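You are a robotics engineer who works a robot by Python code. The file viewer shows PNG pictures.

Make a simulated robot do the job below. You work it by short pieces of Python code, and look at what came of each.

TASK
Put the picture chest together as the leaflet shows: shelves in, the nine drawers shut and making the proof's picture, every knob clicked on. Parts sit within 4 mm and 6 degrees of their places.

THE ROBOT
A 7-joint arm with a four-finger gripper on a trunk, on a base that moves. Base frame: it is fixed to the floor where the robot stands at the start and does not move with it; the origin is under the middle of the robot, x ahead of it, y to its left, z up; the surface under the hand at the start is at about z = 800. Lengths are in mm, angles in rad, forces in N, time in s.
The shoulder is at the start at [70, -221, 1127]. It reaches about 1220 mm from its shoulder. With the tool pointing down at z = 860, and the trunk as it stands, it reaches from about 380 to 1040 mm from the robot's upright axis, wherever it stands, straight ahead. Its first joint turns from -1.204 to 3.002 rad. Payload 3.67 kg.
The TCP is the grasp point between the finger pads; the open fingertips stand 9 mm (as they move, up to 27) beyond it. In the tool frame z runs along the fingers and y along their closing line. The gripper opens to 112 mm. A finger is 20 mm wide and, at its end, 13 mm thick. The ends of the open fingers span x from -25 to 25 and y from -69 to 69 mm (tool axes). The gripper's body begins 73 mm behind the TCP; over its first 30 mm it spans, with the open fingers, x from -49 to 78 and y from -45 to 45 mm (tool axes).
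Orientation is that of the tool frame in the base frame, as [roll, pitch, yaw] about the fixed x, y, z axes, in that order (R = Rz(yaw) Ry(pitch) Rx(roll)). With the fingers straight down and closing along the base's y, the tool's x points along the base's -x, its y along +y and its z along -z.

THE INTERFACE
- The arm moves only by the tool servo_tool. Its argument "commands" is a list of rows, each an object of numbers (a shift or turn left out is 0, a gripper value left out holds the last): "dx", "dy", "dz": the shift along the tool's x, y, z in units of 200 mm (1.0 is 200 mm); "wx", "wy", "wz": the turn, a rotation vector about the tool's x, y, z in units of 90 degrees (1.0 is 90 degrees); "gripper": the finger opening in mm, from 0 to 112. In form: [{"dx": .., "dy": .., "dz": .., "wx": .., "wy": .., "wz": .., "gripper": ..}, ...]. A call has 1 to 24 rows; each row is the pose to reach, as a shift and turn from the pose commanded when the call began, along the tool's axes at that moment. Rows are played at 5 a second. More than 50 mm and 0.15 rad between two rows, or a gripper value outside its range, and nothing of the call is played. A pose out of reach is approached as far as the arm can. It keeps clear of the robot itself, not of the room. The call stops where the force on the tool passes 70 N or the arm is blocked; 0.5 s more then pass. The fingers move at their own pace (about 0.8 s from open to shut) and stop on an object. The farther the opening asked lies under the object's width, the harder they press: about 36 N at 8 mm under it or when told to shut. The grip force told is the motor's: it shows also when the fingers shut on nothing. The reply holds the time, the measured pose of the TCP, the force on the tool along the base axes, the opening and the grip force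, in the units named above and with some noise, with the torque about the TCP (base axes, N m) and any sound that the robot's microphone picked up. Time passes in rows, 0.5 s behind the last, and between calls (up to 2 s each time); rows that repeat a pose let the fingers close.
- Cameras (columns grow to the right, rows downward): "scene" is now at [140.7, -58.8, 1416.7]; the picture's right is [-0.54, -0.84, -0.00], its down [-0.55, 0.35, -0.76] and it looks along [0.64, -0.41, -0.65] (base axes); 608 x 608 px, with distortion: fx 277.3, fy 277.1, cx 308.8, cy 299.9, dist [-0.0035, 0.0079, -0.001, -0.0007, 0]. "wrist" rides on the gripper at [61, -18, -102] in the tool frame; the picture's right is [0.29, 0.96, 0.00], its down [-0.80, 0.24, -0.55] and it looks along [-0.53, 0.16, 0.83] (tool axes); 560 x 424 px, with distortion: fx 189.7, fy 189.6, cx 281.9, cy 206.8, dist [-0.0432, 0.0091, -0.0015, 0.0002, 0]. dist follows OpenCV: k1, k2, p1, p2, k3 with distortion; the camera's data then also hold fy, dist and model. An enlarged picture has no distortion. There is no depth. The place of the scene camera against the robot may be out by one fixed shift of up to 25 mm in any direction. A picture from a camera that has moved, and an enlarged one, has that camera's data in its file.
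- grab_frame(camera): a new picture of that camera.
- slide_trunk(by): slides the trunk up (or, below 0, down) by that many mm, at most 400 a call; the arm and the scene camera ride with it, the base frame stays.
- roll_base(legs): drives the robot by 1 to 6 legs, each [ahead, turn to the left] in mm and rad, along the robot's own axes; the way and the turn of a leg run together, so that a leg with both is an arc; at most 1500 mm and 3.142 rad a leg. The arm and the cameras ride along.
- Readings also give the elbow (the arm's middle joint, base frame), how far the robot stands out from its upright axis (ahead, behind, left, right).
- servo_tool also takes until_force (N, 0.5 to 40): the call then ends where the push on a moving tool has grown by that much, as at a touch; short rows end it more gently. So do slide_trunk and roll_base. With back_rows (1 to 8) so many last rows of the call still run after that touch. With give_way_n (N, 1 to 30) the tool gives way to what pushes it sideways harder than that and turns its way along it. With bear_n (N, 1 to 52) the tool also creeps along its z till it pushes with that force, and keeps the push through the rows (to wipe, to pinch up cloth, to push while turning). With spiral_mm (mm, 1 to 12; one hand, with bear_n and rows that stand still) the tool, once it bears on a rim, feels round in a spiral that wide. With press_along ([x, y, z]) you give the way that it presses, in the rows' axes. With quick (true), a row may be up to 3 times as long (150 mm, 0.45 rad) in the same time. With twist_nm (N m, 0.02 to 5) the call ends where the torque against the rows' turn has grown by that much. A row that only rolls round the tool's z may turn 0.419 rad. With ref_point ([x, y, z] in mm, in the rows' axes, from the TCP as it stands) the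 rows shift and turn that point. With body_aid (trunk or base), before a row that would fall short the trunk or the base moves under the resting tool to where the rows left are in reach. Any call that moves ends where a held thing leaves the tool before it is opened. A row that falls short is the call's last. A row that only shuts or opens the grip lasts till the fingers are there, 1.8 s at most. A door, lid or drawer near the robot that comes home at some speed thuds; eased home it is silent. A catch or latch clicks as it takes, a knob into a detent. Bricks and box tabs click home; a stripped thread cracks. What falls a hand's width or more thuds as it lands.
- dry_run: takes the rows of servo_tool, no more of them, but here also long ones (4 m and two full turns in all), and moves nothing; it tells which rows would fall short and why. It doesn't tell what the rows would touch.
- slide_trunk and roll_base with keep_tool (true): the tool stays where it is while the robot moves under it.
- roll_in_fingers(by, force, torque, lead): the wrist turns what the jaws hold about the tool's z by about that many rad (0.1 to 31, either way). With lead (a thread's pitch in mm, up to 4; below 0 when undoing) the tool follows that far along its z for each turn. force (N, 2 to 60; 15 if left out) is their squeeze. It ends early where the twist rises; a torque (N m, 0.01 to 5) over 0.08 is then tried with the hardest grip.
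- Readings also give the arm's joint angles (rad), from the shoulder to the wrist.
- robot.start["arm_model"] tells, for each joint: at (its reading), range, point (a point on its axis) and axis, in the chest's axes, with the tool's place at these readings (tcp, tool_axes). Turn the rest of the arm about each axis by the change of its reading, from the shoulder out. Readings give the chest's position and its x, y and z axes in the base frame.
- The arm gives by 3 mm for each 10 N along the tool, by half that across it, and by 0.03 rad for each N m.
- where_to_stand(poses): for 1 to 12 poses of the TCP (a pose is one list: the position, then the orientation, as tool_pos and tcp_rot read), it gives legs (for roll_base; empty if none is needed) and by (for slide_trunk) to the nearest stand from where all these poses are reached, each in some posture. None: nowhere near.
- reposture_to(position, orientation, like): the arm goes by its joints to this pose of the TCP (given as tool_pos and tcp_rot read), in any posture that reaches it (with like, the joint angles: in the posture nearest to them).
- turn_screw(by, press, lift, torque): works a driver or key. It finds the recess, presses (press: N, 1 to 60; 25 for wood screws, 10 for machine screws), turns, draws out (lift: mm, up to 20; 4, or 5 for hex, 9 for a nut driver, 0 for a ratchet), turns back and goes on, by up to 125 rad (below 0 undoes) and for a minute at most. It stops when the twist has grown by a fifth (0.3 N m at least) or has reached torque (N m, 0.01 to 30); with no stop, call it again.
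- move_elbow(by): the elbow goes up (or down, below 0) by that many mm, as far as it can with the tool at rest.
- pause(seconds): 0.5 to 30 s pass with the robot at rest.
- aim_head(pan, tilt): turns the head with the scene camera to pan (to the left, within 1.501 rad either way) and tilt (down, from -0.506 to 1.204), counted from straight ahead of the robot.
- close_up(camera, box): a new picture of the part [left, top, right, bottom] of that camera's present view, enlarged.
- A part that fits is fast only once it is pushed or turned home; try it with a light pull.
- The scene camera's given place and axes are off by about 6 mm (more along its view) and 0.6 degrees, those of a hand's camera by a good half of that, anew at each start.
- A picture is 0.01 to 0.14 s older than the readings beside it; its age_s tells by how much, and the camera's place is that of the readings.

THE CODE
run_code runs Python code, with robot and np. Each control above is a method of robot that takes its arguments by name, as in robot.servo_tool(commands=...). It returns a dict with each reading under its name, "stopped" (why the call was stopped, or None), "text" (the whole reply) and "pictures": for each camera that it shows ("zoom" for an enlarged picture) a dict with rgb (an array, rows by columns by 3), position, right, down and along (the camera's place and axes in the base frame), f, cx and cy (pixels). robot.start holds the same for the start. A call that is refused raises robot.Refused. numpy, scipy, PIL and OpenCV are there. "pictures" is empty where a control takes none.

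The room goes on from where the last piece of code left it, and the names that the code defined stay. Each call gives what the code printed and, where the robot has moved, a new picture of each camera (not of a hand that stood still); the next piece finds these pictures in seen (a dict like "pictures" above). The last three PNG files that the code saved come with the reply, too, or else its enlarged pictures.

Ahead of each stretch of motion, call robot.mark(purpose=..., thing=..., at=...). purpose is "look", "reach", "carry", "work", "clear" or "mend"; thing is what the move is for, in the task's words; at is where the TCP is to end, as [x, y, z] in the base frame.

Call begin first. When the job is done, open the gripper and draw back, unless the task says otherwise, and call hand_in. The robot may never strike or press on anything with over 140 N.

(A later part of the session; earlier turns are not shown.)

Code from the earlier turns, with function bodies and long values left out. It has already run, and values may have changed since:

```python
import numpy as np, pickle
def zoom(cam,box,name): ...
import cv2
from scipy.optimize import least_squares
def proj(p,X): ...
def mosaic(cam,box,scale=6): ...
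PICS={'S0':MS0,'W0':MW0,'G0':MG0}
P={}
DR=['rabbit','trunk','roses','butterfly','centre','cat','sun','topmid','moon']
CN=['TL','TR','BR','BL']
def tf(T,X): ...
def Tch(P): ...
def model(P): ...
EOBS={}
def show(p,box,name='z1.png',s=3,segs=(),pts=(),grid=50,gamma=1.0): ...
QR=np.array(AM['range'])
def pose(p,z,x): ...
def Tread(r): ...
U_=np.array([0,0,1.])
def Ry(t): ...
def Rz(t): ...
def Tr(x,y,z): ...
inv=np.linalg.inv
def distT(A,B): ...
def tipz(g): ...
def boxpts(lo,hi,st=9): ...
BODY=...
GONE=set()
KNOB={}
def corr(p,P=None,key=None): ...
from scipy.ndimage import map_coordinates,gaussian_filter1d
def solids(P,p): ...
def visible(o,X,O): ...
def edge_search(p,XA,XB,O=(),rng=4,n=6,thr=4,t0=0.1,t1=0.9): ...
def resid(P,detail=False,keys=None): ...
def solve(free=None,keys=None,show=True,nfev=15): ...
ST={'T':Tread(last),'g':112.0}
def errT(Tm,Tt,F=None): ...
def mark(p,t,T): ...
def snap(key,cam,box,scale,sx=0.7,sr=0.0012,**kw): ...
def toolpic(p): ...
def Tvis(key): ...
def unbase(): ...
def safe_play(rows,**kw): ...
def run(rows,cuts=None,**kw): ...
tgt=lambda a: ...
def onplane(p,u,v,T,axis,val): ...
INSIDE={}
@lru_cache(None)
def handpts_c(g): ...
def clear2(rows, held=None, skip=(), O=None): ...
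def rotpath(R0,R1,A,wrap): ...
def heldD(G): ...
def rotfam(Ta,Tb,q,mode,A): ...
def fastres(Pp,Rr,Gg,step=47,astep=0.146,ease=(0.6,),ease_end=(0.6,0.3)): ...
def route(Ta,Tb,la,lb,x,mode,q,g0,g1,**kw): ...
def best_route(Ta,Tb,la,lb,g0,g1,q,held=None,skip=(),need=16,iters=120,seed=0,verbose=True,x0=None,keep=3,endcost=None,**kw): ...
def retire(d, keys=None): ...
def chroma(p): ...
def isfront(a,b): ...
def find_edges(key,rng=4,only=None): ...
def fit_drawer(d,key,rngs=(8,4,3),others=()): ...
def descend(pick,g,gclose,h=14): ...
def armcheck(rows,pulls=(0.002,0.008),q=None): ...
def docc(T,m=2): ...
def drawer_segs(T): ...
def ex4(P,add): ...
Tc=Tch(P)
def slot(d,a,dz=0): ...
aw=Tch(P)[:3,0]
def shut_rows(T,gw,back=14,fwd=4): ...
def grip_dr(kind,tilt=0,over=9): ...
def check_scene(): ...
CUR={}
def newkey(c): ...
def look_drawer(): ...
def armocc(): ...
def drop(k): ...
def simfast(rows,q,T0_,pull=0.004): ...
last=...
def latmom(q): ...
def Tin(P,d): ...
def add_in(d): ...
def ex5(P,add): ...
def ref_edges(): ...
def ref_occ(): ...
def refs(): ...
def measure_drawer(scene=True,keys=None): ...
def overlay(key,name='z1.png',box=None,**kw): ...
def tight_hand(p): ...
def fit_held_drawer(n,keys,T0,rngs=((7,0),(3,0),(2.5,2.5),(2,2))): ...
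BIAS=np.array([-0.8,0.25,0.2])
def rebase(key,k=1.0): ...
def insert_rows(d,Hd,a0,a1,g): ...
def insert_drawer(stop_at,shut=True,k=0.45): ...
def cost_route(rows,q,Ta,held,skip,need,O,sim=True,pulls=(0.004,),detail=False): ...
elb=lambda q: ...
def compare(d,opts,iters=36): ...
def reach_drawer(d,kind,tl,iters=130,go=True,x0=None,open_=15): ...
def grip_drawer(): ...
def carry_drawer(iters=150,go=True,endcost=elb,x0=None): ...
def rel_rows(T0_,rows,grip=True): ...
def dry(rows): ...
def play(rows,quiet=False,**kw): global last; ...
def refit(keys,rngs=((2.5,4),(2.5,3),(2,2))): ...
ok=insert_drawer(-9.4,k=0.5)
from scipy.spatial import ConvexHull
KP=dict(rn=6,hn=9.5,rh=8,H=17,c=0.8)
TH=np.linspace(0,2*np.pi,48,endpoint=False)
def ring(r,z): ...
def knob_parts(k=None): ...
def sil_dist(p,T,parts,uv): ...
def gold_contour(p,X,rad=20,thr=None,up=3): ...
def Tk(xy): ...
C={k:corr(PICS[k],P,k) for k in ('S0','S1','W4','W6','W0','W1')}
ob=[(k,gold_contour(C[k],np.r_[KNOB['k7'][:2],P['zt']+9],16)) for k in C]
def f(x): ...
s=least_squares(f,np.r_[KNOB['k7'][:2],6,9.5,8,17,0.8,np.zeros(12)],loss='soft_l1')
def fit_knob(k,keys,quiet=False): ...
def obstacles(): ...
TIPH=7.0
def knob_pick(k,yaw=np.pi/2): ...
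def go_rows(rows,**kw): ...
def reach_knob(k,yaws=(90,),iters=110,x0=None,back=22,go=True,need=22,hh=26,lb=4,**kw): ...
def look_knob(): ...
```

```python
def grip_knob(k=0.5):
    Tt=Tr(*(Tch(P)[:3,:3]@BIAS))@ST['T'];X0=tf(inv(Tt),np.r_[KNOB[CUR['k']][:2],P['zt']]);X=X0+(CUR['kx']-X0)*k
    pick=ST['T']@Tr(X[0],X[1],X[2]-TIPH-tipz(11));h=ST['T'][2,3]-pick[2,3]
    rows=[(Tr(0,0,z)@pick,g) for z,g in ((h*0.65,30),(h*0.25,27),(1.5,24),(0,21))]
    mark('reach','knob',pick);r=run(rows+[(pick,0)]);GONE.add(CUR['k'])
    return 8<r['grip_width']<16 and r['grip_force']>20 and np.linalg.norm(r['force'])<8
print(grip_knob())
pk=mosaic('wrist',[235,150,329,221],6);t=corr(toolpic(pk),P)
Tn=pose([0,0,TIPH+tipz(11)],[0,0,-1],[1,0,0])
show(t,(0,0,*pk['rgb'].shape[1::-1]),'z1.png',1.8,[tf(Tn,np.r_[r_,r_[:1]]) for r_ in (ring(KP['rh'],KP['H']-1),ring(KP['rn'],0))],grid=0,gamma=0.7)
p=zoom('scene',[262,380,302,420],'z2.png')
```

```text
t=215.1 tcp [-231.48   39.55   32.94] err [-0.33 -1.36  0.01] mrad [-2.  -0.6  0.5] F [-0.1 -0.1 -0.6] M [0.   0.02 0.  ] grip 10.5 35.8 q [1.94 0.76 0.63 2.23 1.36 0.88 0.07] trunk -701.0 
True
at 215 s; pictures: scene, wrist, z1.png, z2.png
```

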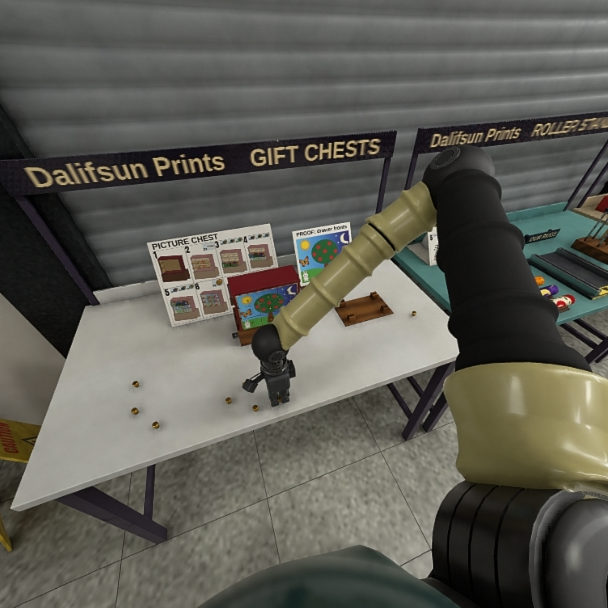

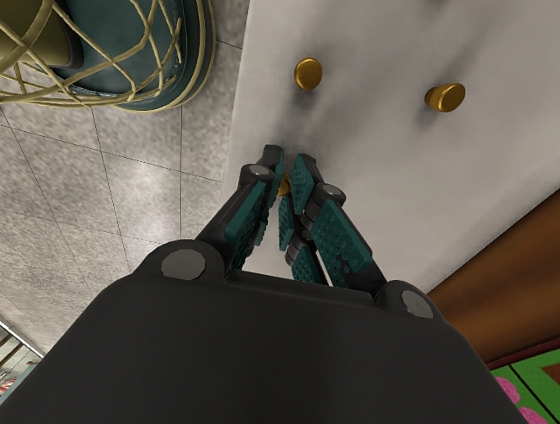

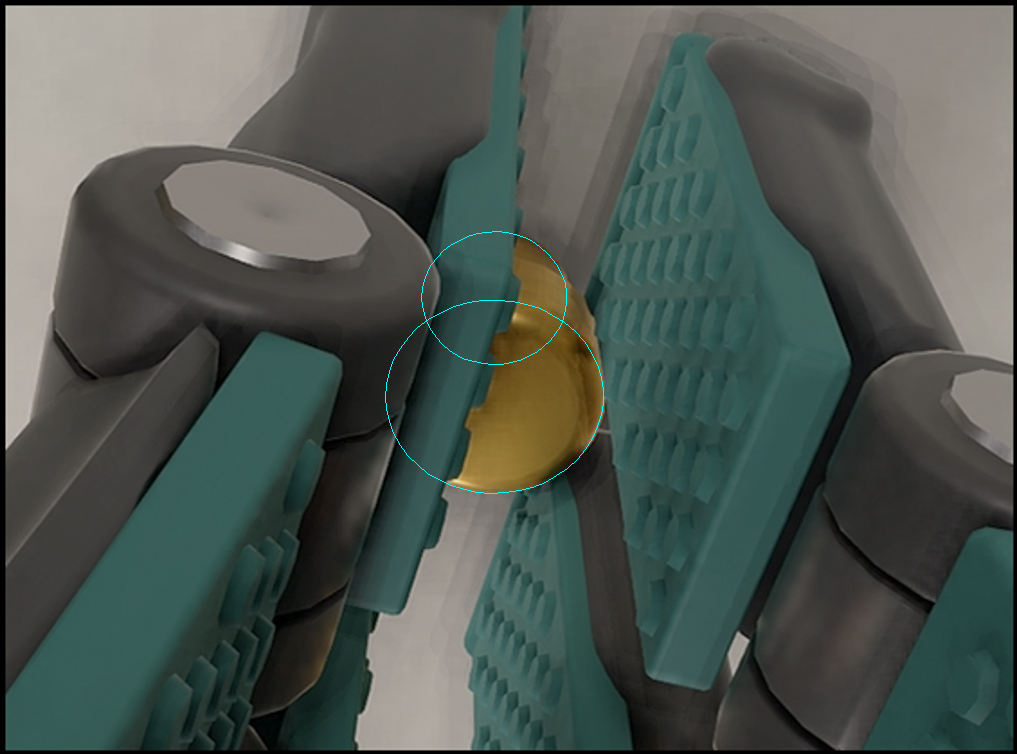

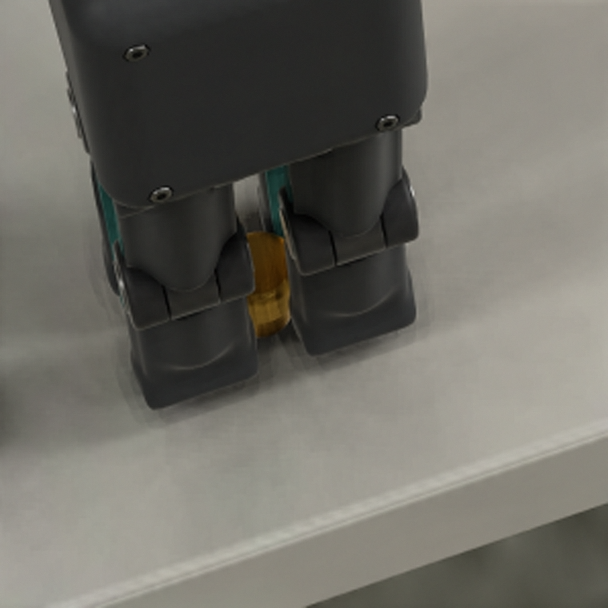

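```python
KL=TIPH+tipz(11);Tn=pose([0,0,KL],[0,0,-1],[1,0,0]);heldK=tf(Tn,boxpts((-7,-7,0),(7,7,17),7))
def peg_pose(d,gap,roll=0):
    # tool pose with the knob's foot 'gap' before the drawer's front
    T=Tin(P,d);Tc=Tch(P);return pose(T[:3,3]-Tc[:3,0]*(gap+KL),Tc[:3,0],Tc[:3,:3]@[0,np.cos(roll),np.sin(roll)])
def carry_knob(d,rolls=(0,),iters=110,x0=None,endcost=elb,go=True,**kw):
    best=None
    for ro in rolls:
        pre=peg_pose(d,19,np.radians(ro))
        rows,c,info=best_route(ST['T'],pre,U_*14,-aw*4,0,0,last['joint angles'],heldK,need=22,iters=iters if len(rolls)==1 else iters//2,keep=2,endcost=endcost,x0=[-10,0,40,-30,0,20,0,0,40,25] if x0 is None else x0,**kw)
        if best is None or c<best[0]: best=(c,rows,ro,pre,info)
    c,rows,ro,pre,info=best;CUR.update(d=d,roll=np.radians(ro),rows=rows);cl=clear2([(T,11) for T,g in rows],heldK);print('roll',ro,[c[0] for c in cl],min(cl[1:-2]));ok=armcheck(rows)
    if go and ok and min(cl[1:-2])[0]>12 and info['path']<distT(ST['T'],pre)*1.35+90:
        mark('carry','knob',pre);r=go_rows(rows);return 8<r['grip_width']<13
def gap_search(p,XA,XB,Xin,O,rng,n=5):
    ts=np.linspace(0.12,0.88,n);X=XA+np.outer(ts,XB-XA);uv=proj(p,X);A,B,I=proj(p,[XA,XB,Xin]);d=(B-A)/np.linalg.norm(B-A);nn=np.array([-d[1],d[0]]);nn*=np.sign((I-A)@nn)
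    H,W=p['rgb'].shape[:2];m=rng+8;ok=visible(p['position'],X,O)&(uv[:,0]>m)&(uv[:,0]<W-m)&(uv[:,1]>m)&(uv[:,1]<H-m);out=[];s=np.arange(-rng-3,rng+3.01,0.25);al=np.linspace(-6,6,7)
    for c in uv[ok]:
        G=c+s[:,None,None]*nn+al[None,:,None]*d;v=np.stack([map_coordinates(p['rgb'][...,k],[G[...,1],G[...,0]],order=1,output=float) for k in range(3)],-1)
        if (v.sum(-1)==0).any(): continue
        g=gaussian_filter1d(v.mean(1)[:,1:].max(1),3,order=1)*4;pk=[i for i in range(12,len(s)-12) if g[i]>=g[i-1] and g[i]>g[i+1] and g[i]>4]
        if pk: out.append(c+nn*s[max(pk,key=lambda i:g[i])])
    return np.array(out).reshape(-1,2)
def inner(d,i):
    j=DR.index(d);row,col=j//3,j%3;return [row<2,col<2,row>0,col>0][i]
def find_fronts(key,rng):
    p=corr(PICS[key],P,key);M=model(P);O=solids(P,p);pc={**p,'rgb':chroma(PICS[key])}
    for e in [e for e in EOBS if e[0]==key and e[1].startswith('in')]: del EOBS[e]
    for d in DR:
        if d not in PICS[key].get('fronts',DR): continue
        for i in range(4):
            a,b=f'in{d}.{CN[i]}',f'in{d}.{CN[(i+1)%4]}'
            uv=gap_search(p,M[a],M[b],Tin(P,d)[:3,3],O,rng) if inner(d,i) else edge_search(pc,M[a],M[b],O,min(rng,3),n=5)
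            if len(uv): EOBS[key,a,b]=uv
PEG=dict(r=2.5,L=8.0)
def peg_segs(d): T=Tin(P,d);return [tf(T,np.r_[r_,r_[:1]]) for r_ in (ring(PEG['r'],0),ring(PEG['r']-1,PEG['L']))]
def knob_occ(): return [(Tin(P,d),(-8,-8,0),(8,8,17.5)) for d,v in INSIDE.items() if v==2]
def measure_peg(scene=True,keys=None,free_in=True):
    d=CUR['d'];Tc=Tch(P);occ=[(Tc,(-8.2,-89,86),(0,89,224.5))]+knob_occ()+[(Tread(last)@Tn,(-8,-8,-1),(8,8,17))];arm=armocc()
    if keys is None:
        w={**robot.grab_frame(camera='wrist')['pictures']['wrist'],'cam':'wrist'};X=tf(Tc,[[-9,y,z] for y in(-108,108) for z in(76,236)]);X=X[(X-w['position'])@w['along']>20];uv=proj(corr(w),X)
        box=np.r_[np.maximum(uv.min(0)-6,[90,0]),np.minimum(uv.max(0)+6,[470,285])];kw,ks=newkey('W'),newkey('S');keys=[kw];snap(kw,'wrist',box,4,sr=0.0018)
        o=PICS['S10']['position'];scene=scene and visible(o,np.array([Tin(P,x)[:3,3] for x in DR]),[(T,np.array(l,float),np.array(h,float)) for T,l,h in arm]).sum()>=6
        if scene: snap(ks,'scene',[218,258,319,359],6);keys.append(ks)
    for k in keys:
        PICS[k].update(occ=occ+(arm if k[0]=='S' else []),edges=[]);fr=[n for n in P if n.startswith(k+'_')]
        for rng in ((9,5,3) if k[0]=='W' else (3,2)):
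            find_edges(k,rng,only=('ch',));find_fronts(k,rng);solve(fr,keys=[k],show=False)
    KK.extend(k for k in keys if k not in KK)
    if free_in:
        for it in range(2):
            solve([n for n in P if n.startswith(('in',)+tuple(k+'_' for k in KK))],keys=KK,show=False)
            for k in keys: find_fronts(k,2.5 if k[0]=='W' else 1.8)
    for k in keys: e=np.concatenate([r for l,r in resid(P,True,[k])]);print(k,'n',len(e),'med',np.median(np.abs(e)).round(2),'p90',np.percentile(np.abs(e),90).round(2))
    kw=keys[0];CUR['key']=kw;Tv=Tvis(kw);foot=tf(inv(Tin(P,d)),tf(Tv,[0,0,KL]))
    print('foot in drawer frame (right, up, out)',foot,'vis-cmd',errT(Tv,ST['T'],Tc));print('placed',{k:np.array([P[f'in{k}_{s}'] for s in 'fbz']).round(1).tolist() for k in INSIDE})
    sg=sum([peg_segs(x) for x in DR],[])+[tf(Tv@Tn,np.r_[r_,r_[:1]]) for r_ in (ring(KP['rh'],KP['H']-1),ring(KP['rn'],0))]
    for k,nm in zip(keys,('z1.png','z2.png')):
        PICS[k]['edges']=ref_edges()[:-4];c=corr(PICS[k],P,k);u,v=proj(c,Tin(P,d)[:3,3])[0];h=330 if k[0]=='W' else 150
        overlay(k,nm,box=(u-h,v-h*1.15,u+h,v+h*0.85),extra=sg,gamma=0.7,s=(1000 if k[0]=='W' else 700)/(2*h));PICS[k]['edges']=[]
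KK=[]
if carry_knob('cat'): measure_peg()
```

```text
cost 17.0 j A 0.00 n 13 path 255 rot 1.61 cl (48.4, 'peg_cat') q [ 1.84  0.89  0.43  2.24 -0.44  1.67  0.81] marg [0.89 1.17 1.93 0.07 1.52 0.33 2.19] dq 0.18 trav (4.5, -448)
roll 0 [24.8, 47.7, 60, 60, 60, 60, 60, 60, 60, 48.4, 30.0, 18.5, 9.8] (30.0, 'peg_cat')
  sim 0.002 err 0.5 margin [0.89 1.17 1.94 0.07 1.52 0.33 2.19] end [ 1.84  0.88  0.43  2.24 -0.44  1.67  0.81] arm clear (103, 'table')
  sim 0.008 err 0.5 margin [0.89 1.17 1.93 0.07 1.52 0.34 2.2 ] end [ 1.84  0.89  0.44  2.24 -0.44  1.67  0.8 ] arm clear (103, 'table')
 t=218.2 tcp [-59.86 -60.48 157.14] err [ 1.37 -0.34  1.79] mrad [-3.  -2.8  1.5] F [0.1 0.3 1. ] M [ 0.02  0.01 -0.01] grip 9.6 35.8 q [ 1.86  0.89  0.43  2.25 -0.43  1.67  0.81] trunk -701.0 
cam in tool [  61.58  -19.92 -104.57] [-53.14  15.78  83.23] [28.82 95.76  0.24] fk [  60.65  -19.82 -104.08]
W39 n 113 med 0.21 p90 0.63
S40 n 230 med 0.25 p90 0.58
foot in drawer frame (right, up, out) [ 0.08 -0.15 19.23] vis-cmd (array([-0.51, -0.04, -0.19]), array([-1.97, -0.97,  0.96]))
placed {'rabbit': [-9.2, 60.0, -0.0], 'trunk': [-9.6, 0.4, -0.0], 'roses': [-9.7, -60.2, 0.0], 'cat': [-9.4, -60.1, -0.1], 'butterfly': [-8.8, 59.1, -0.1], 'centre': [-8.6, -0.6, -0.1], 'topmid': [-9.5, 0.8, 0.2], 'sun': [-9.2, 60.4, 0.3], 'moon': [-9.3, -59.6, 0.2]}
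at 218 s; pictures: scene, wrist, z1.png, z2.png
```

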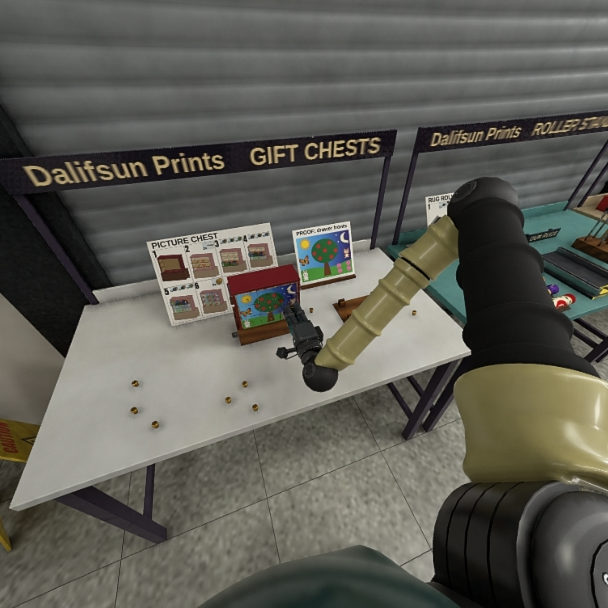

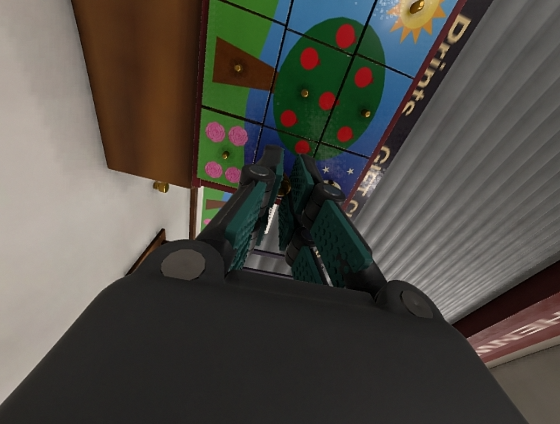

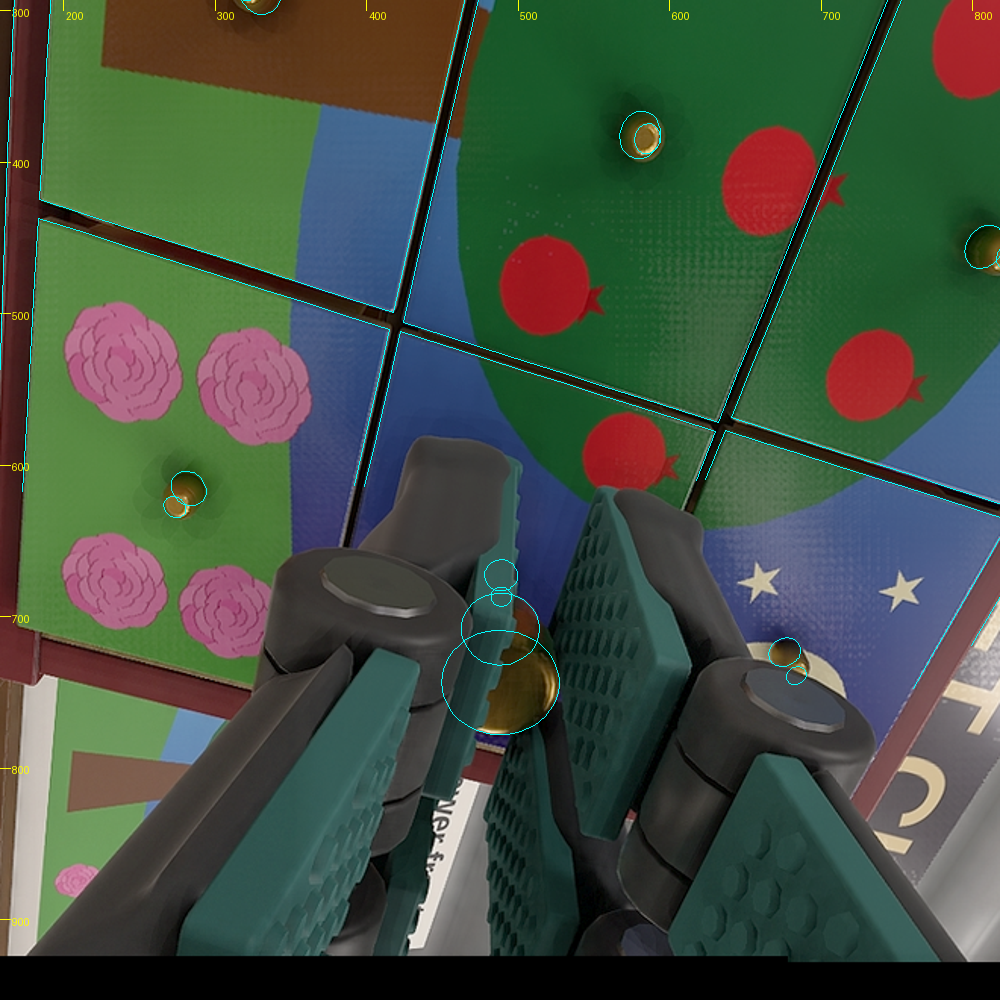

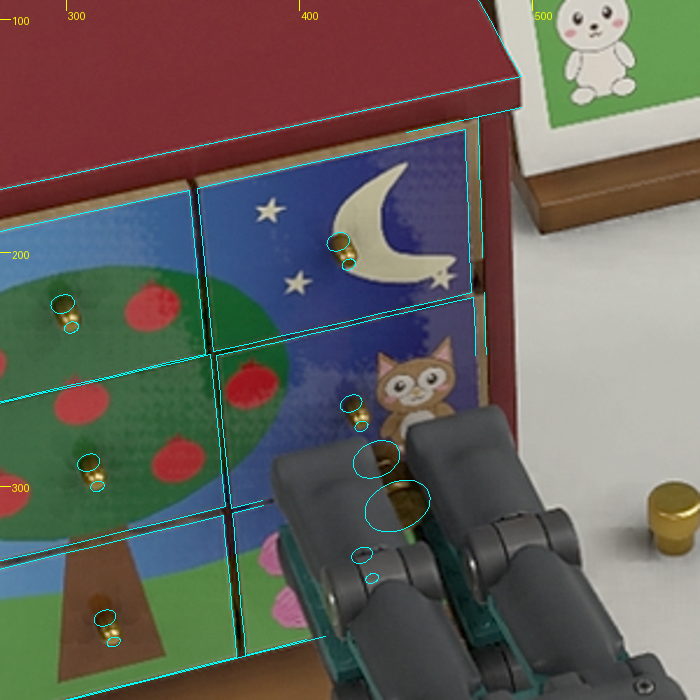

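```python
PEG['L']=7.0
def press_knob(k=0.5,F=16,deep=7.5):
    d=CUR['d'];rebase(CUR['key'],k);ro=CUR['roll']
    rows=[(peg_pose(d,g,ro),0) for g in np.r_[14.5,10.5,7.5,5,2.5,np.arange(0.5,-deep-0.1,-2)]]
    mark('work','knob',peg_pose(d,0,ro));r=safe_play(rows,until_force=F)
    print('foot by reading',tf(inv(Tin(P,d)),tf(Tread(r),[0,0,KL])));return r
r=press_knob();print(r['text'])
def knob_pics(d):
    p=mosaic('wrist',[235,150,329,221],6);t=corr(toolpic(p),P)
    show(t,(0,0,*p['rgb'].shape[1::-1]),'z1.png',1.4,[tf(Tn,np.r_[r_,r_[:1]]) for r_ in (ring(KP['rh'],KP['H']-1),ring(KP['rn'],0))],grid=0,gamma=0.7)
    s={**robot.grab_frame(camera='scene')['pictures']['scene'],'cam':'scene'};u,v=proj(corr(s),Tin(P,d)[:3,3])[0];zoom('scene',[int(u-22),int(v-20),int(u+22),int(v+24)],'z2.png')
knob_pics('cat')
```

```text
t=220.9 tcp [-42.59 -61.64 155.24] err [-7.58 -1.55 -0.11] mrad [-2.  -2.8 -0.5] F [-4.1 -1.1  1.1] M [ 0.01 -0.04 -0.05] grip 9.6 36.0 q [ 1.86  0.88  0.44  2.21 -0.42  1.64  0.82] trunk -699.0 ['heard: snap', "stopped in row 10: the force on the tool changed by as much as was asked; the commanded pose now lies on the row's line, as far along as the tool got"]
foot by reading [ 1.57 -0.01  0.08]
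clock: 220.9
tool_pos: [757.6, -426.2, 954.5]
tcp_rot: [1.568, 0.002, 1.246]
force: [-4.2, 0.3, 1.1]
moment: [0.0, -0.04, -0.05]
grip_width: 9.6
grip_force: 36.0
joint angles: [1.861, 0.88, 0.438, 2.215, -0.417, 1.635, 0.817]
elbow: [444.9, -653.0, 1315.6]
joints allow a turn about the tool's z of: [2.618, -5.236]
trunk travel left (down, up): [-699.0, 141.0]
robot x, y, heading: [96.8, -5.3, -0.098]
stands out: [730.0, 280.0, 300.0, 711.0]
chest position: [98.3, -5.4, 1250.0]
chest axes: [[0.9952, -0.098, 0.0003], [0.098, 0.9952, 0.0004], [-0.0004, -0.0004, 1.0]]
head pan, tilt: [-0.571, 0.714]
heard: snap
stopped in row 10: the force on the tool changed by as much as was asked; the commanded pose now lies on the row's line, as far along as the tool got
at 221 s; pictures: scene, wrist, z1.png, z2.png
```

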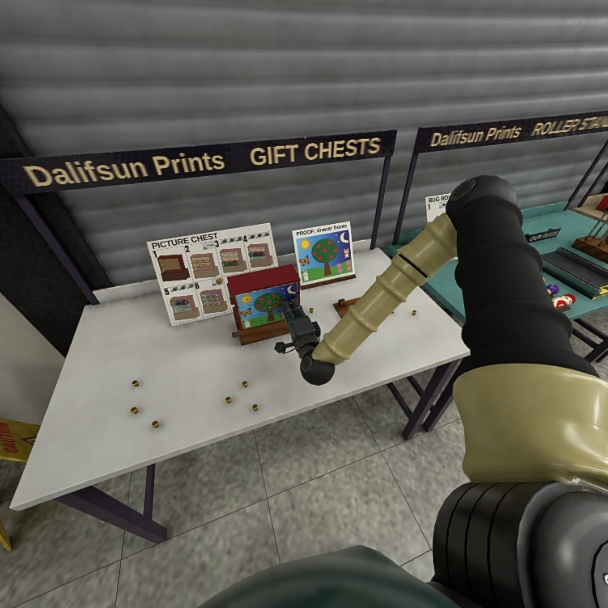

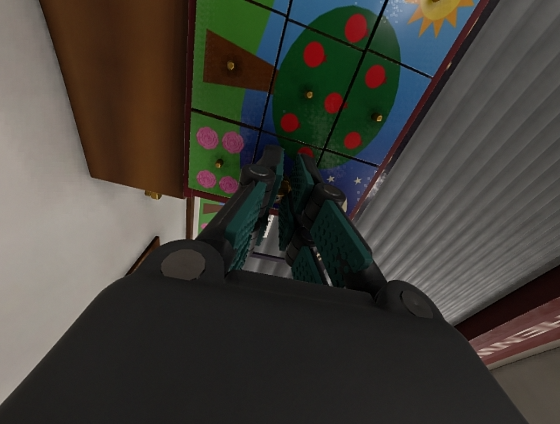

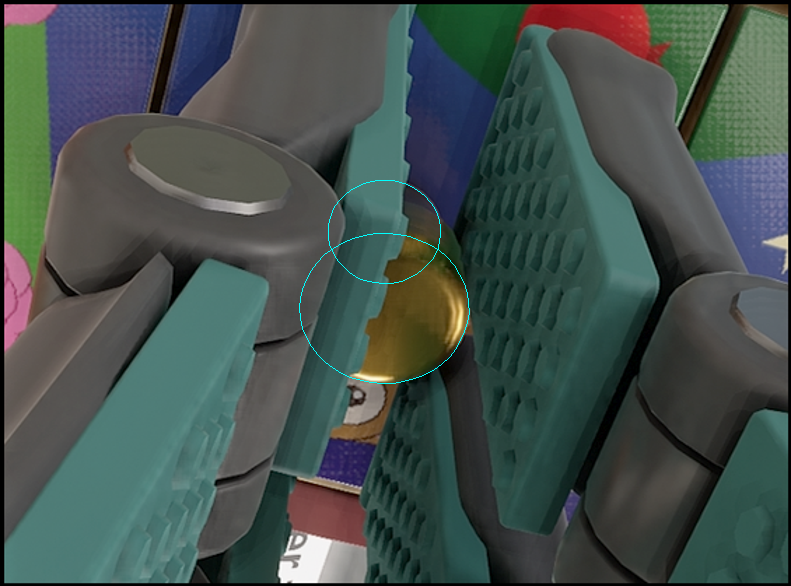

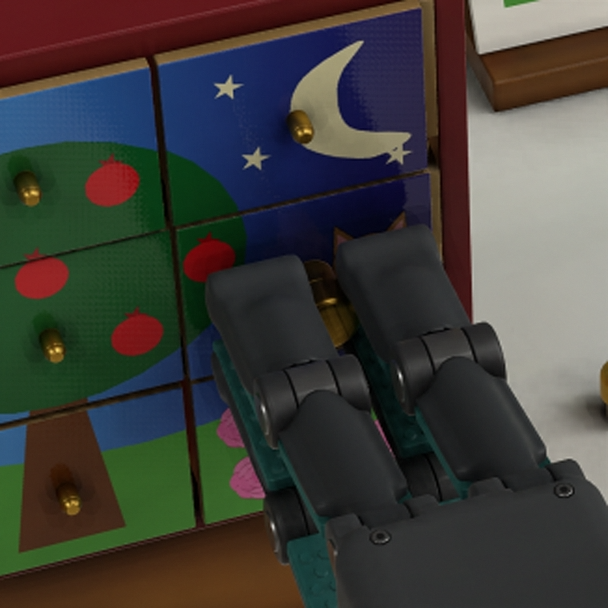

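```python
def gapnow(T=None):
    return tf(inv(Tin(P,CUR['d'])),tf(ST['T'] if T is None else T,[0,0,KL]))
print('cmd foot',gapnow(),'read',gapnow(Tread(last)),last['force'])
def tug(out=4):
    d=CUR['d'];ro=CUR['roll'];rows=[(peg_pose(d,g,ro),0) for g in (out*0.3,out)]
    mark('work','knob',rows[-1][0]);r=safe_play(rows);print('foot by reading',gapnow(Tread(r)),r['force'],r['grip_width']);return r
r=tug();knob_pics('cat')
```

```text
cmd foot [0.   0.   0.08] read [ 1.57 -0.01  0.08] [-4.2, 0.3, 1.1]
 t=221.7 tcp [-44.24 -60.5  156.24] err [ 2.27 -0.42  0.89] mrad [ 0.  -0.8  1.5] F [-0.8  1.1  1.2] M [ 0.03 -0.06  0.01] grip 9.6 35.7 q [ 1.86  0.88  0.43  2.22 -0.42  1.64  0.81] trunk -699.0 
foot by reading [0.37 0.92 1.73] [-0.4, 1.3, 1.2] 9.6
at 222 s; pictures: scene, wrist, z1.png, z2.png
```

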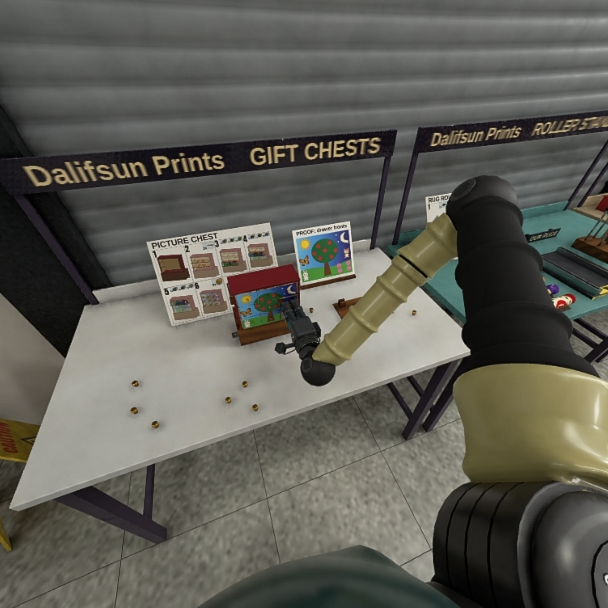

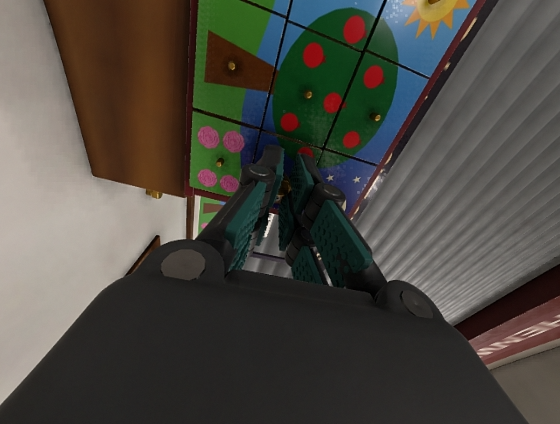

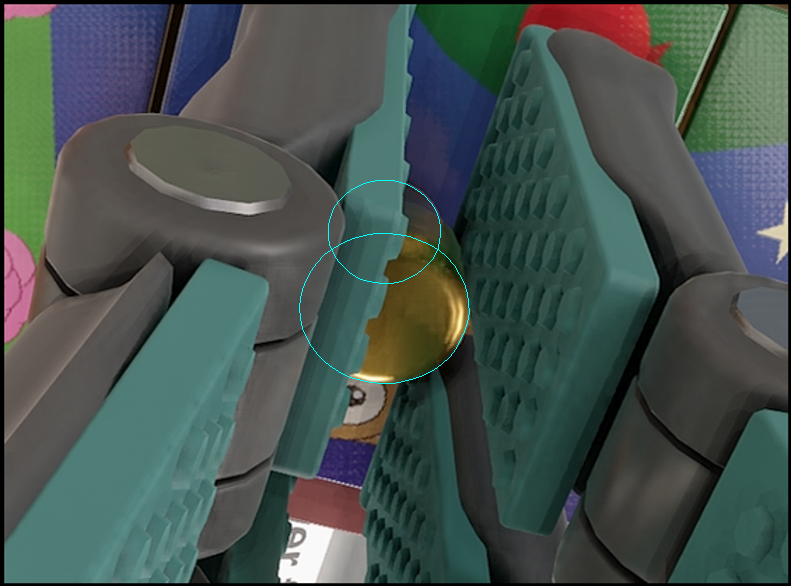

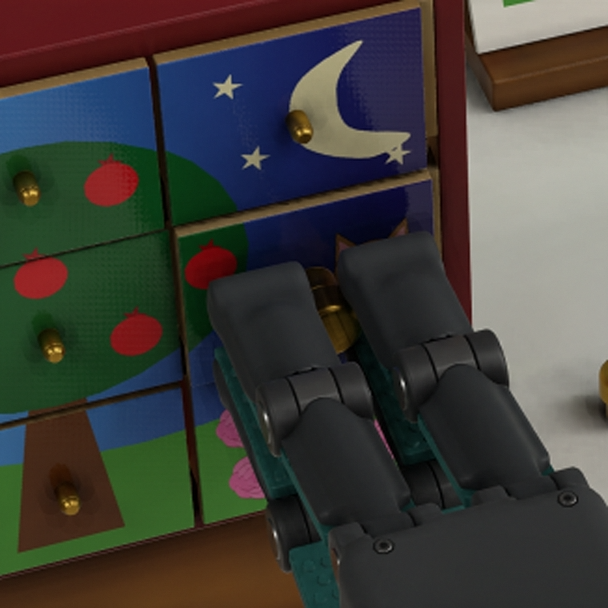

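```python
def home_release():
    d=CUR['d'];ro=CUR['roll'];rows=[(peg_pose(d,g,ro),0) for g in (1.5,-0.5,-2,-3)]
    mark('work','drawer',peg_pose(d,0,ro));r=safe_play(rows,until_force=3.5);print('foot by reading',gapnow(Tread(r)),'cmd',gapnow(),r['force'])
    if abs(gapnow(Tread(r))[2])>1.6: print('NOT HOME?');return False
    T=peg_pose(d,max(gapnow()[2],0),ro);mark('clear','knob',T);r=safe_play([(T,26)]);unbase();INSIDE[d]=2;return True
ok=home_release();print(ok,last['grip_width'])
knob_pics('cat')
check_scene()
```

```text
t=222.9 tcp [-41.8  -60.53 156.44] err [-2.29 -0.44  1.09] mrad [ 0.  -0.8  2.5] F [-1.   0.3  0.9] M [ 0.01 -0.09  0.02] grip 9.6 36.0 q [ 1.86  0.88  0.43  2.21 -0.42  1.63  0.82] trunk -699.0 ["stopped in row 3: the force on the tool changed by as much as was asked; the commanded pose now lies on the row's line, as far along as the tool got"]
foot by reading [ 0.36  1.12 -0.71] cmd [-0.    0.   -0.71] [-0.9, 0.6, 0.9]
 t=223.5 tcp [-43.13 -61.29 156.44] err [-0.62 -1.2   1.09] mrad [ 0.  -0.8  2.5] F [ 0.  -0.1  0.3] M [-0.03 -0.01 -0.01] grip 26.0 0.0 q [ 1.86  0.88  0.43  2.22 -0.42  1.64  0.82] trunk -699.0 
True 26.0
scene check {'k0': 'ok', 'k1': 'ok', 'k2': 'ok', 'k3': 'ok', 'k4': 'ok', 'k5': 'ok', 'k7': '?(0.66,1,-1)', 'k8': 'ok'}
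at 223 s; pictures: scene, wrist, z1.png, z2.png
```

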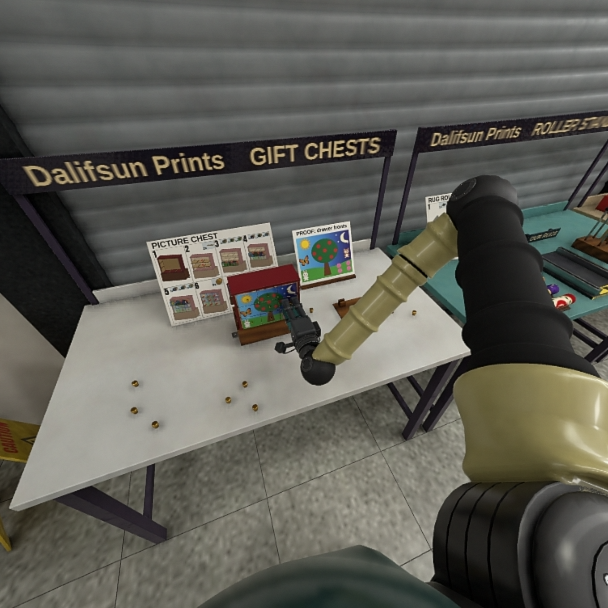

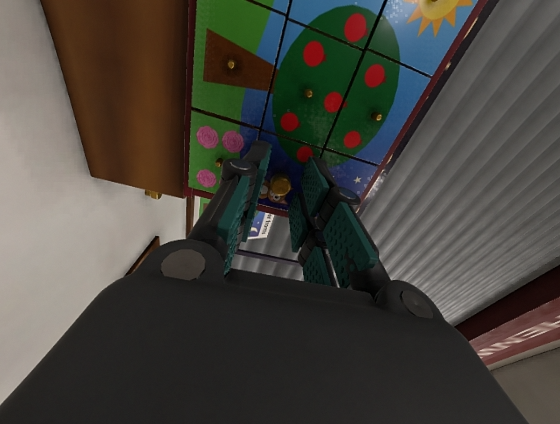

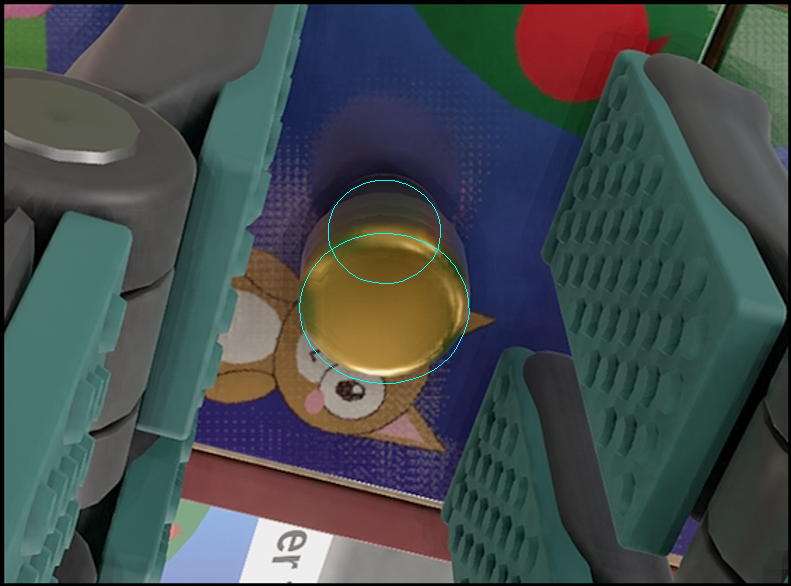

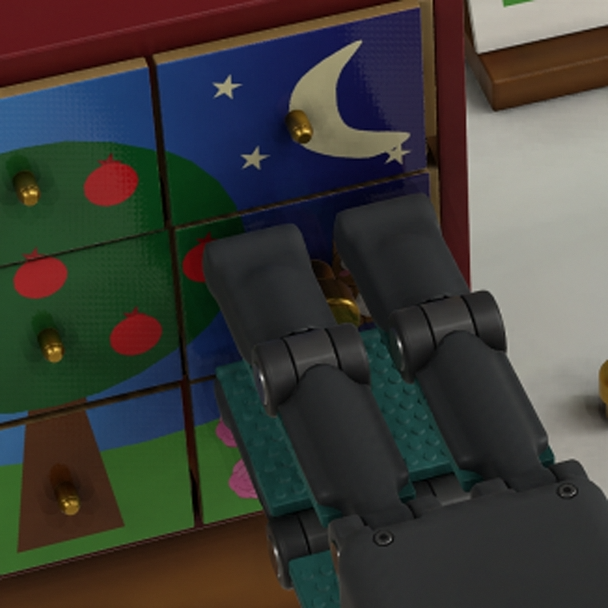

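```python
print(QR)
zoom('scene',[296,296,328,328],'z1.png')
for y in (45,30,15,0,-15,-30,-45,-90,135,150,165,180):
    T=knob_pick('k7',np.radians(y));print(y,clear2([(T,24),(Tr(0,0,26)@T,30)],skip=('k7','table')))
```

```text
[[-1.15  2.97]
 [-0.4   2.57]
 [-2.57  2.57]
 [ 0.03  2.51]
 [-2.86  2.86]
 [-2.01  2.01]
 [-3.    3.  ]]
45 [(1.0, 'brk'), (3.7, 'chest')]
30 [(5.8, 'brk'), (9.8, 'chest')]
15 [(10.0, 'brk'), (13.9, 'plinth')]
0 [(11.3, 'brk'), (19.3, 'plinth')]
-15 [(5.7, 'brk'), (12.8, 'chest')]
-30 [(2.1, 'brk'), (9.8, 'chest')]
-45 [(1.0, 'brk'), (10.9, 'chest')]
-90 [(11.3, 'brk'), (15.3, 'chest')]
135 [(-2.2, 'chest'), (-2.2, 'chest')]
150 [(2.1, 'brk'), (9.8, 'chest')]
165 [(5.7, 'brk'), (12.8, 'chest')]
180 [(11.3, 'brk'), (19.3, 'plinth')]
at 223 s; pictures: z1.png
```

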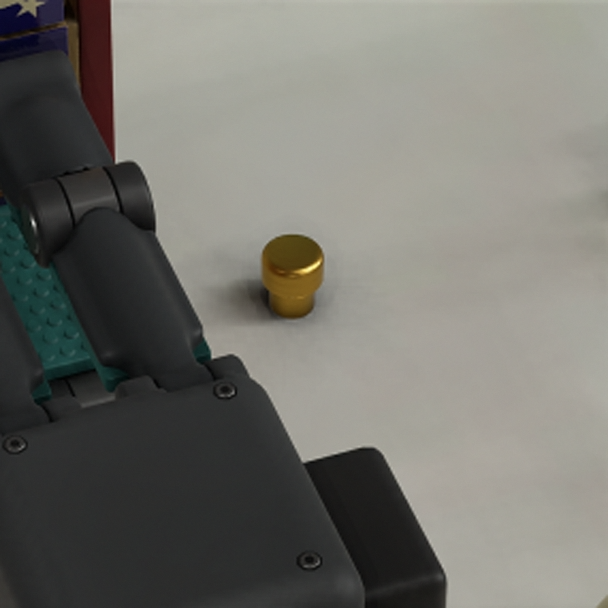

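```python
for z0 in range(-60,-320,-20):
    s=(BODY[:,2]<=z0)&(BODY[:,2]>z0-20)
    if s.any(): print(z0,BODY[s,:2].min(0),BODY[s,:2].max(0))
import time
res={}
for y in (0,15,-90,180):
    t0=time.time()
    hov=Tr(0,0,26)@knob_pick('k7',np.radians(y))
    rows,c,info=best_route(ST['T'],hov,-aw*22,U_*4,ST['g'],30,last['joint angles'],iters=60,keep=2,need=24,x0=[-50,-50,20,-40,-60,50,0,0,30,30])
    res[y]=(rows,c,info);print(y,[c[0] for c in clear2(rows)],round(time.time()-t0))
```

```text
-60 [-49. -45.] [31. 45.]
-80 [-49. -45.] [92. 45.]
-100 [-49. -45.] [92. 45.]
-120 [-49. -45.] [92. 45.]
-140 [-34.53 -34.87] [35.   34.88]
-160 [-35.52 -35.87] [36.   35.88]
-180 [-44.4  -44.84] [45.   44.85]
-220 [-49.33 -49.82] [50.   49.83]
-240 [-47.36 -47.83] [48.   47.84]
-260 [-24.67 -24.91] [25.   24.92]
   cost 27.7 c A -0.26 n 17 path 550 rot 2.12 cl (32.1, 'chest') q [1.89 0.92 0.72 1.5  1.84 1.01 0.64] marg [0.45 1.06 1.84 0.09 1.02 0.34 2.19] dq 0.2 trav (7.7, -589)
0 [12.8, 28.2, 51.1, 60, 60, 60, 60, 60, 60, 60, 60, 60, 47.2, 32.1, 20.4, 18.6, 16.2] 16
   cost 26.7 c A -0.32 n 16 path 543 rot 1.97 cl (32.7, 'chest') q [1.88 0.92 0.74 1.5  1.83 1.02 0.39] marg [0.49 1.09 1.82 0.07 1.03 0.34 2.2 ] dq 0.2 trav (7.7, -589)
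15 [12.6, 26.4, 51.4, 60, 60, 60, 60, 60, 60, 60, 51.6, 46.2, 32.7, 18.9, 14.5, 13.9] 17
   cost 46.9 j A -0.15 n 25 path 850 rot 3.17 cl (28.0, 'rack') q [1.68 1.01 1.06 1.5  1.67 1.16 2.25] marg [0.91 0.96 1.51 0.07 1.19 0.22 0.75] dq 0.14 trav (8.5, -631)
-90 [12.6, 24.7, 55.5, 60, 60, 60, 60, 60, 60, 60, 60, 60, 47.0, 36.2, 32.3, 29.5, 28.0, 29.2, 31.5, 32.3, 44.5, 31.2, 14.6, 13.6, 15.3] 27
   cost 21.7 j A -0.08 n 17 path 302 rot 2.11 cl (24.7, 'chest') q [ 2.1   0.54  0.09  1.5  -0.59 -0.64  0.29] marg [0.47 0.94 2.15 0.17 2.26 0.34 2.21] dq 0.18 trav (6.5, -500)
180 [14.6, 25.7, 30.8, 33.3, 34.4, 34.6, 31.1, 28.7, 26.3, 25.0, 24.7, 25.3, 25.3, 26.4, 23.0, 19.3, 16.2] 17
at 223 s; pictures: none, as the robot has not moved
```

```python
for y in (180,186):
    hov=Tr(0,0,26)@knob_pick('k7',np.radians(y))
    rows,c,info=best_route(ST['T'],hov,-aw*22,U_*4,ST['g'],30,last['joint angles'],iters=130,keep=2,need=28,x0=res[180][2]['x'])
    res[y]=(rows,c,info);print(y,[c[0] for c in clear2(rows)]);armcheck(rows);print(dry(rows))
rows=res[180][0];Tc=Tch(P)
for pull in (0.002,0.008):
    Q,e=simfast(rows,last['joint angles'],ST['T'],pull)
    for (T,g),q in zip(rows,Q): print(tf(inv(Tc),T[:3,3]).round(0),(Tc[:3,:3].T@T[:3,2]).round(2),q)
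pick=knob_pick('k7',np.pi);q7=res[180][2]['q'];GONE.add('k7')
for d in ('moon','roses'):
  for ro in (0,-45,-90):
    print(d,ro);best_route(pick,peg_pose(d,19,np.radians(ro)),U_*14,-aw*4,0,0,q7,heldK,need=24,iters=45,keep=2,endcost=elb,x0=[-40,-30,10,-60,-30,0,0,0,30,25])
GONE.discard('k7')
```

```text
cost 21.7 j A -0.10 n 17 path 301 rot 2.11 cl (25.1, 'plinth') q [ 2.1   0.57  0.14  1.5  -0.68 -0.67  0.35] marg [0.57 0.98 2.14 0.2  2.16 0.33 2.2 ] dq 0.19 trav (6.4, -518)
180 [16.6, 28.4, 32.0, 36.1, 41.9, 40.8, 39.1, 37.4, 35.7, 34.4, 30.8, 30.2, 29.6, 25.1, 21.2, 19.4, 16.2]
  sim 0.002 err 0.6 margin [0.58 0.98 2.15 0.2  2.15 0.33 2.2 ] end [ 2.1   0.58  0.14  1.5  -0.69 -0.67  0.35] arm clear (28, 'chest')
  sim 0.008 err 0.6 margin [0.57 0.97 2.14 0.2  2.18 0.33 2.21] end [ 2.1   0.57  0.13  1.5  -0.66 -0.66  0.34] arm clear (28, 'chest')
every row is in reach
   cost 22.3 c A 0.27 n 18 path 299 rot 2.18 cl (25.9, 'plinth') q [ 2.1   0.57  0.13  1.5  -0.67 -0.66  0.24] marg [0.56 0.97 2.14 0.2  2.17 0.33 2.2 ] dq 0.17 trav (6.5, -528)
186 [16.0, 28.7, 30.1, 34.4, 37.6, 35.4, 33.1, 31.4, 30.4, 30.9, 28.1, 29.0, 31.0, 30.0, 25.9, 21.0, 17.5, 16.5]
  sim 0.002 err 0.6 margin [0.56 0.98 2.14 0.2  2.16 0.33 2.2 ] end [ 2.1   0.58  0.14  1.5  -0.68 -0.67  0.24] arm clear (28, 'chest')
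  sim 0.008 err 0.5 margin [0.55 0.97 2.14 0.2  2.19 0.33 2.2 ] end [ 2.1   0.56  0.12  1.5  -0.66 -0.66  0.23] arm clear (28, 'chest')
every row is in reach
[-69. -61. 155.] [ 1.    0.   -0.01] [ 1.86  0.89  0.42  2.27 -0.44  1.68  0.8 ]
[-82. -81. 148.] [ 0.99  0.07 -0.08] [ 1.95  0.94  0.3   2.3  -0.48  1.55  0.74]
[ -85. -101.  142.] [ 0.98  0.13 -0.16] [ 2.06  0.96  0.18  2.31 -0.51  1.4   0.68]
[ -84. -119.  137.] [ 0.95  0.18 -0.25] [ 2.17  0.96  0.06  2.3  -0.51  1.25  0.64]
[ -80. -134.  131.] [ 0.91  0.22 -0.34] [ 2.27  0.93 -0.04  2.29 -0.51  1.11  0.61]
[ -75. -147.  126.] [ 0.87  0.24 -0.43] [ 2.33  0.87 -0.12  2.26 -0.51  0.97  0.6 ]
[ -66. -158.  121.] [ 0.81  0.26 -0.53] [ 2.37  0.81 -0.17  2.23 -0.52  0.83  0.59]
[ -56. -166.  115.] [ 0.74  0.26 -0.61] [ 2.39  0.74 -0.2   2.19 -0.53  0.69  0.6 ]
[ -44. -173.  110.] [ 0.67  0.26 -0.7 ] [ 2.39  0.69 -0.21  2.13 -0.55  0.54  0.6 ]
[ -30. -177.  104.] [ 0.59  0.24 -0.77] [ 2.38  0.65 -0.21  2.07 -0.59  0.38  0.6 ]
[ -13. -180.   97.] [ 0.49  0.22 -0.84] [ 2.36  0.62 -0.18  1.99 -0.63  0.21  0.6 ]
[   5. -180.   91.] [ 0.4   0.19 -0.9 ] [ 2.34  0.62 -0.13  1.91 -0.68  0.03  0.59]
[  24. -179.   84.] [ 0.3   0.15 -0.94] [ 2.29  0.62 -0.05  1.81 -0.7  -0.16  0.55]
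[  45. -176.   77.] [ 0.19  0.1  -0.98] [ 2.23  0.62  0.03  1.7  -0.71 -0.36  0.49]
[  65. -171.   69.] [ 0.09  0.05 -1.  ] [ 2.16  0.6   0.1   1.59 -0.7  -0.54  0.41]
[  73. -169.   65.] [ 0.02  0.01 -1.  ] [ 2.12  0.58  0.13  1.52 -0.69 -0.64  0.37]
[  75. -168.   59.] [ 0.  0. -1.] [ 2.1   0.58  0.14  1.5  -0.69 -0.67  0.35]
[-69. -61. 155.] [ 1.    0.   -0.01] [ 1.85  0.9   0.42  2.27 -0.44  1.67  0.8 ]
[-82. -81. 148.] [ 0.99  0.07 -0.08] [ 1.94  0.94  0.31  2.3  -0.49  1.55  0.73]
[ -85. -101.  142.] [ 0.98  0.13 -0.16] [ 2.06  0.98  0.19  2.31 -0.51  1.39  0.67]
[ -84. -119.  137.] [ 0.95  0.18 -0.25] [ 2.17  0.98  0.07  2.3  -0.52  1.24  0.62]
[ -80. -134.  131.] [ 0.91  0.22 -0.34] [ 2.27  0.95 -0.03  2.29 -0.51  1.1   0.59]
[ -75. -147.  126.] [ 0.87  0.24 -0.43] [ 2.34  0.9  -0.11  2.26 -0.51  0.96  0.57]
[ -66. -158.  121.] [ 0.81  0.26 -0.53] [ 2.38  0.83 -0.16  2.23 -0.51  0.82  0.57]
[ -56. -166.  115.] [ 0.74  0.26 -0.61] [ 2.39  0.76 -0.19  2.19 -0.52  0.68  0.57]
[ -44. -173.  110.] [ 0.67  0.26 -0.7 ] [ 2.4   0.7  -0.21  2.13 -0.54  0.53  0.57]
[ -30. -177.  104.] [ 0.59  0.24 -0.77] [ 2.39  0.66 -0.2   2.07 -0.57  0.38  0.58]
[ -13. -180.   97.] [ 0.49  0.22 -0.84] [ 2.37  0.63 -0.17  1.99 -0.61  0.21  0.57]
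[   5. -180.   91.] [ 0.4   0.19 -0.9 ] [ 2.34  0.62 -0.13  1.91 -0.65  0.03  0.56]
[  24. -179.   84.] [ 0.3   0.15 -0.94] [ 2.29  0.62 -0.06  1.81 -0.67 -0.16  0.52]
[  45. -176.   77.] [ 0.19  0.1  -0.98] [ 2.23  0.61  0.02  1.7  -0.68 -0.35  0.47]
[  65. -171.   69.] [ 0.09  0.05 -1.  ] [ 2.16  0.59  0.09  1.59 -0.67 -0.53  0.39]
[  73. -169.   65.] [ 0.02  0.01 -1.  ] [ 2.12  0.57  0.12  1.52 -0.66 -0.63  0.35]
[  75. -168.   59.] [ 0.  0. -1.] [ 2.1   0.57  0.13  1.5  -0.66 -0.66  0.34]
moon 0
   cost 22.8 c A 0.46 n 17 path 344 rot 2.15 cl (25.5, 'peg_cat') q [ 1.95  0.95  0.44  2.31 -0.41  1.62  0.74] marg [0.4  0.99 2.12 0.15 2.11 0.39 2.27] dq 0.19 trav (6.7, -539)
moon -45
   cost 19.9 c A 0.31 n 14 path 303 rot 1.76 cl (24.2, 'peg_cat') q [ 2.09  0.63  0.16  2.31 -0.24  1.74  0.29] marg [0.5  0.99 2.32 0.14 2.07 0.27 2.52] dq 0.21 trav (6.0, -510)
moon -90
   cost 21.7 j A -0.05 n 16 path 299 rot 1.96 cl (24.4, 'peg_moon') q [ 2.05  0.76  0.26  2.31 -0.31  1.7  -0.63] marg [0.41 1.   2.31 0.17 1.89 0.31 2.37] dq 0.22 trav (7.5, -549)
roses 0
   cost 23.0 j A 0.06 n 17 path 350 rot 2.12 cl (30.0, 'chest') q [ 1.72  0.89  0.49  2.18 -0.49  1.68  0.81] marg [0.44 0.99 2.07 0.15 2.17 0.32 2.19] dq 0.18 trav (7.2, -532)
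roses -45
   cost 19.4 j A -0.13 n 15 path 262 rot 1.82 cl (25.9, 'peg_roses') q [ 1.76  0.84  0.43  2.18 -0.45  1.71  0.08] marg [0.56 1.   2.14 0.26 2.06 0.3  2.65] dq 0.21 trav (6.3, -534)
roses -90
   cost 20.5 j A -0.06 n 16 path 258 rot 1.91 cl (21.6, 'peg_cat') q [ 1.8   0.76  0.34  2.18 -0.4   1.75 -0.62] marg [0.57 1.   2.22 0.28 1.91 0.26 2.38] dq 0.21 trav (7.1, -545)
at 223 s; pictures: scene, wrist
```

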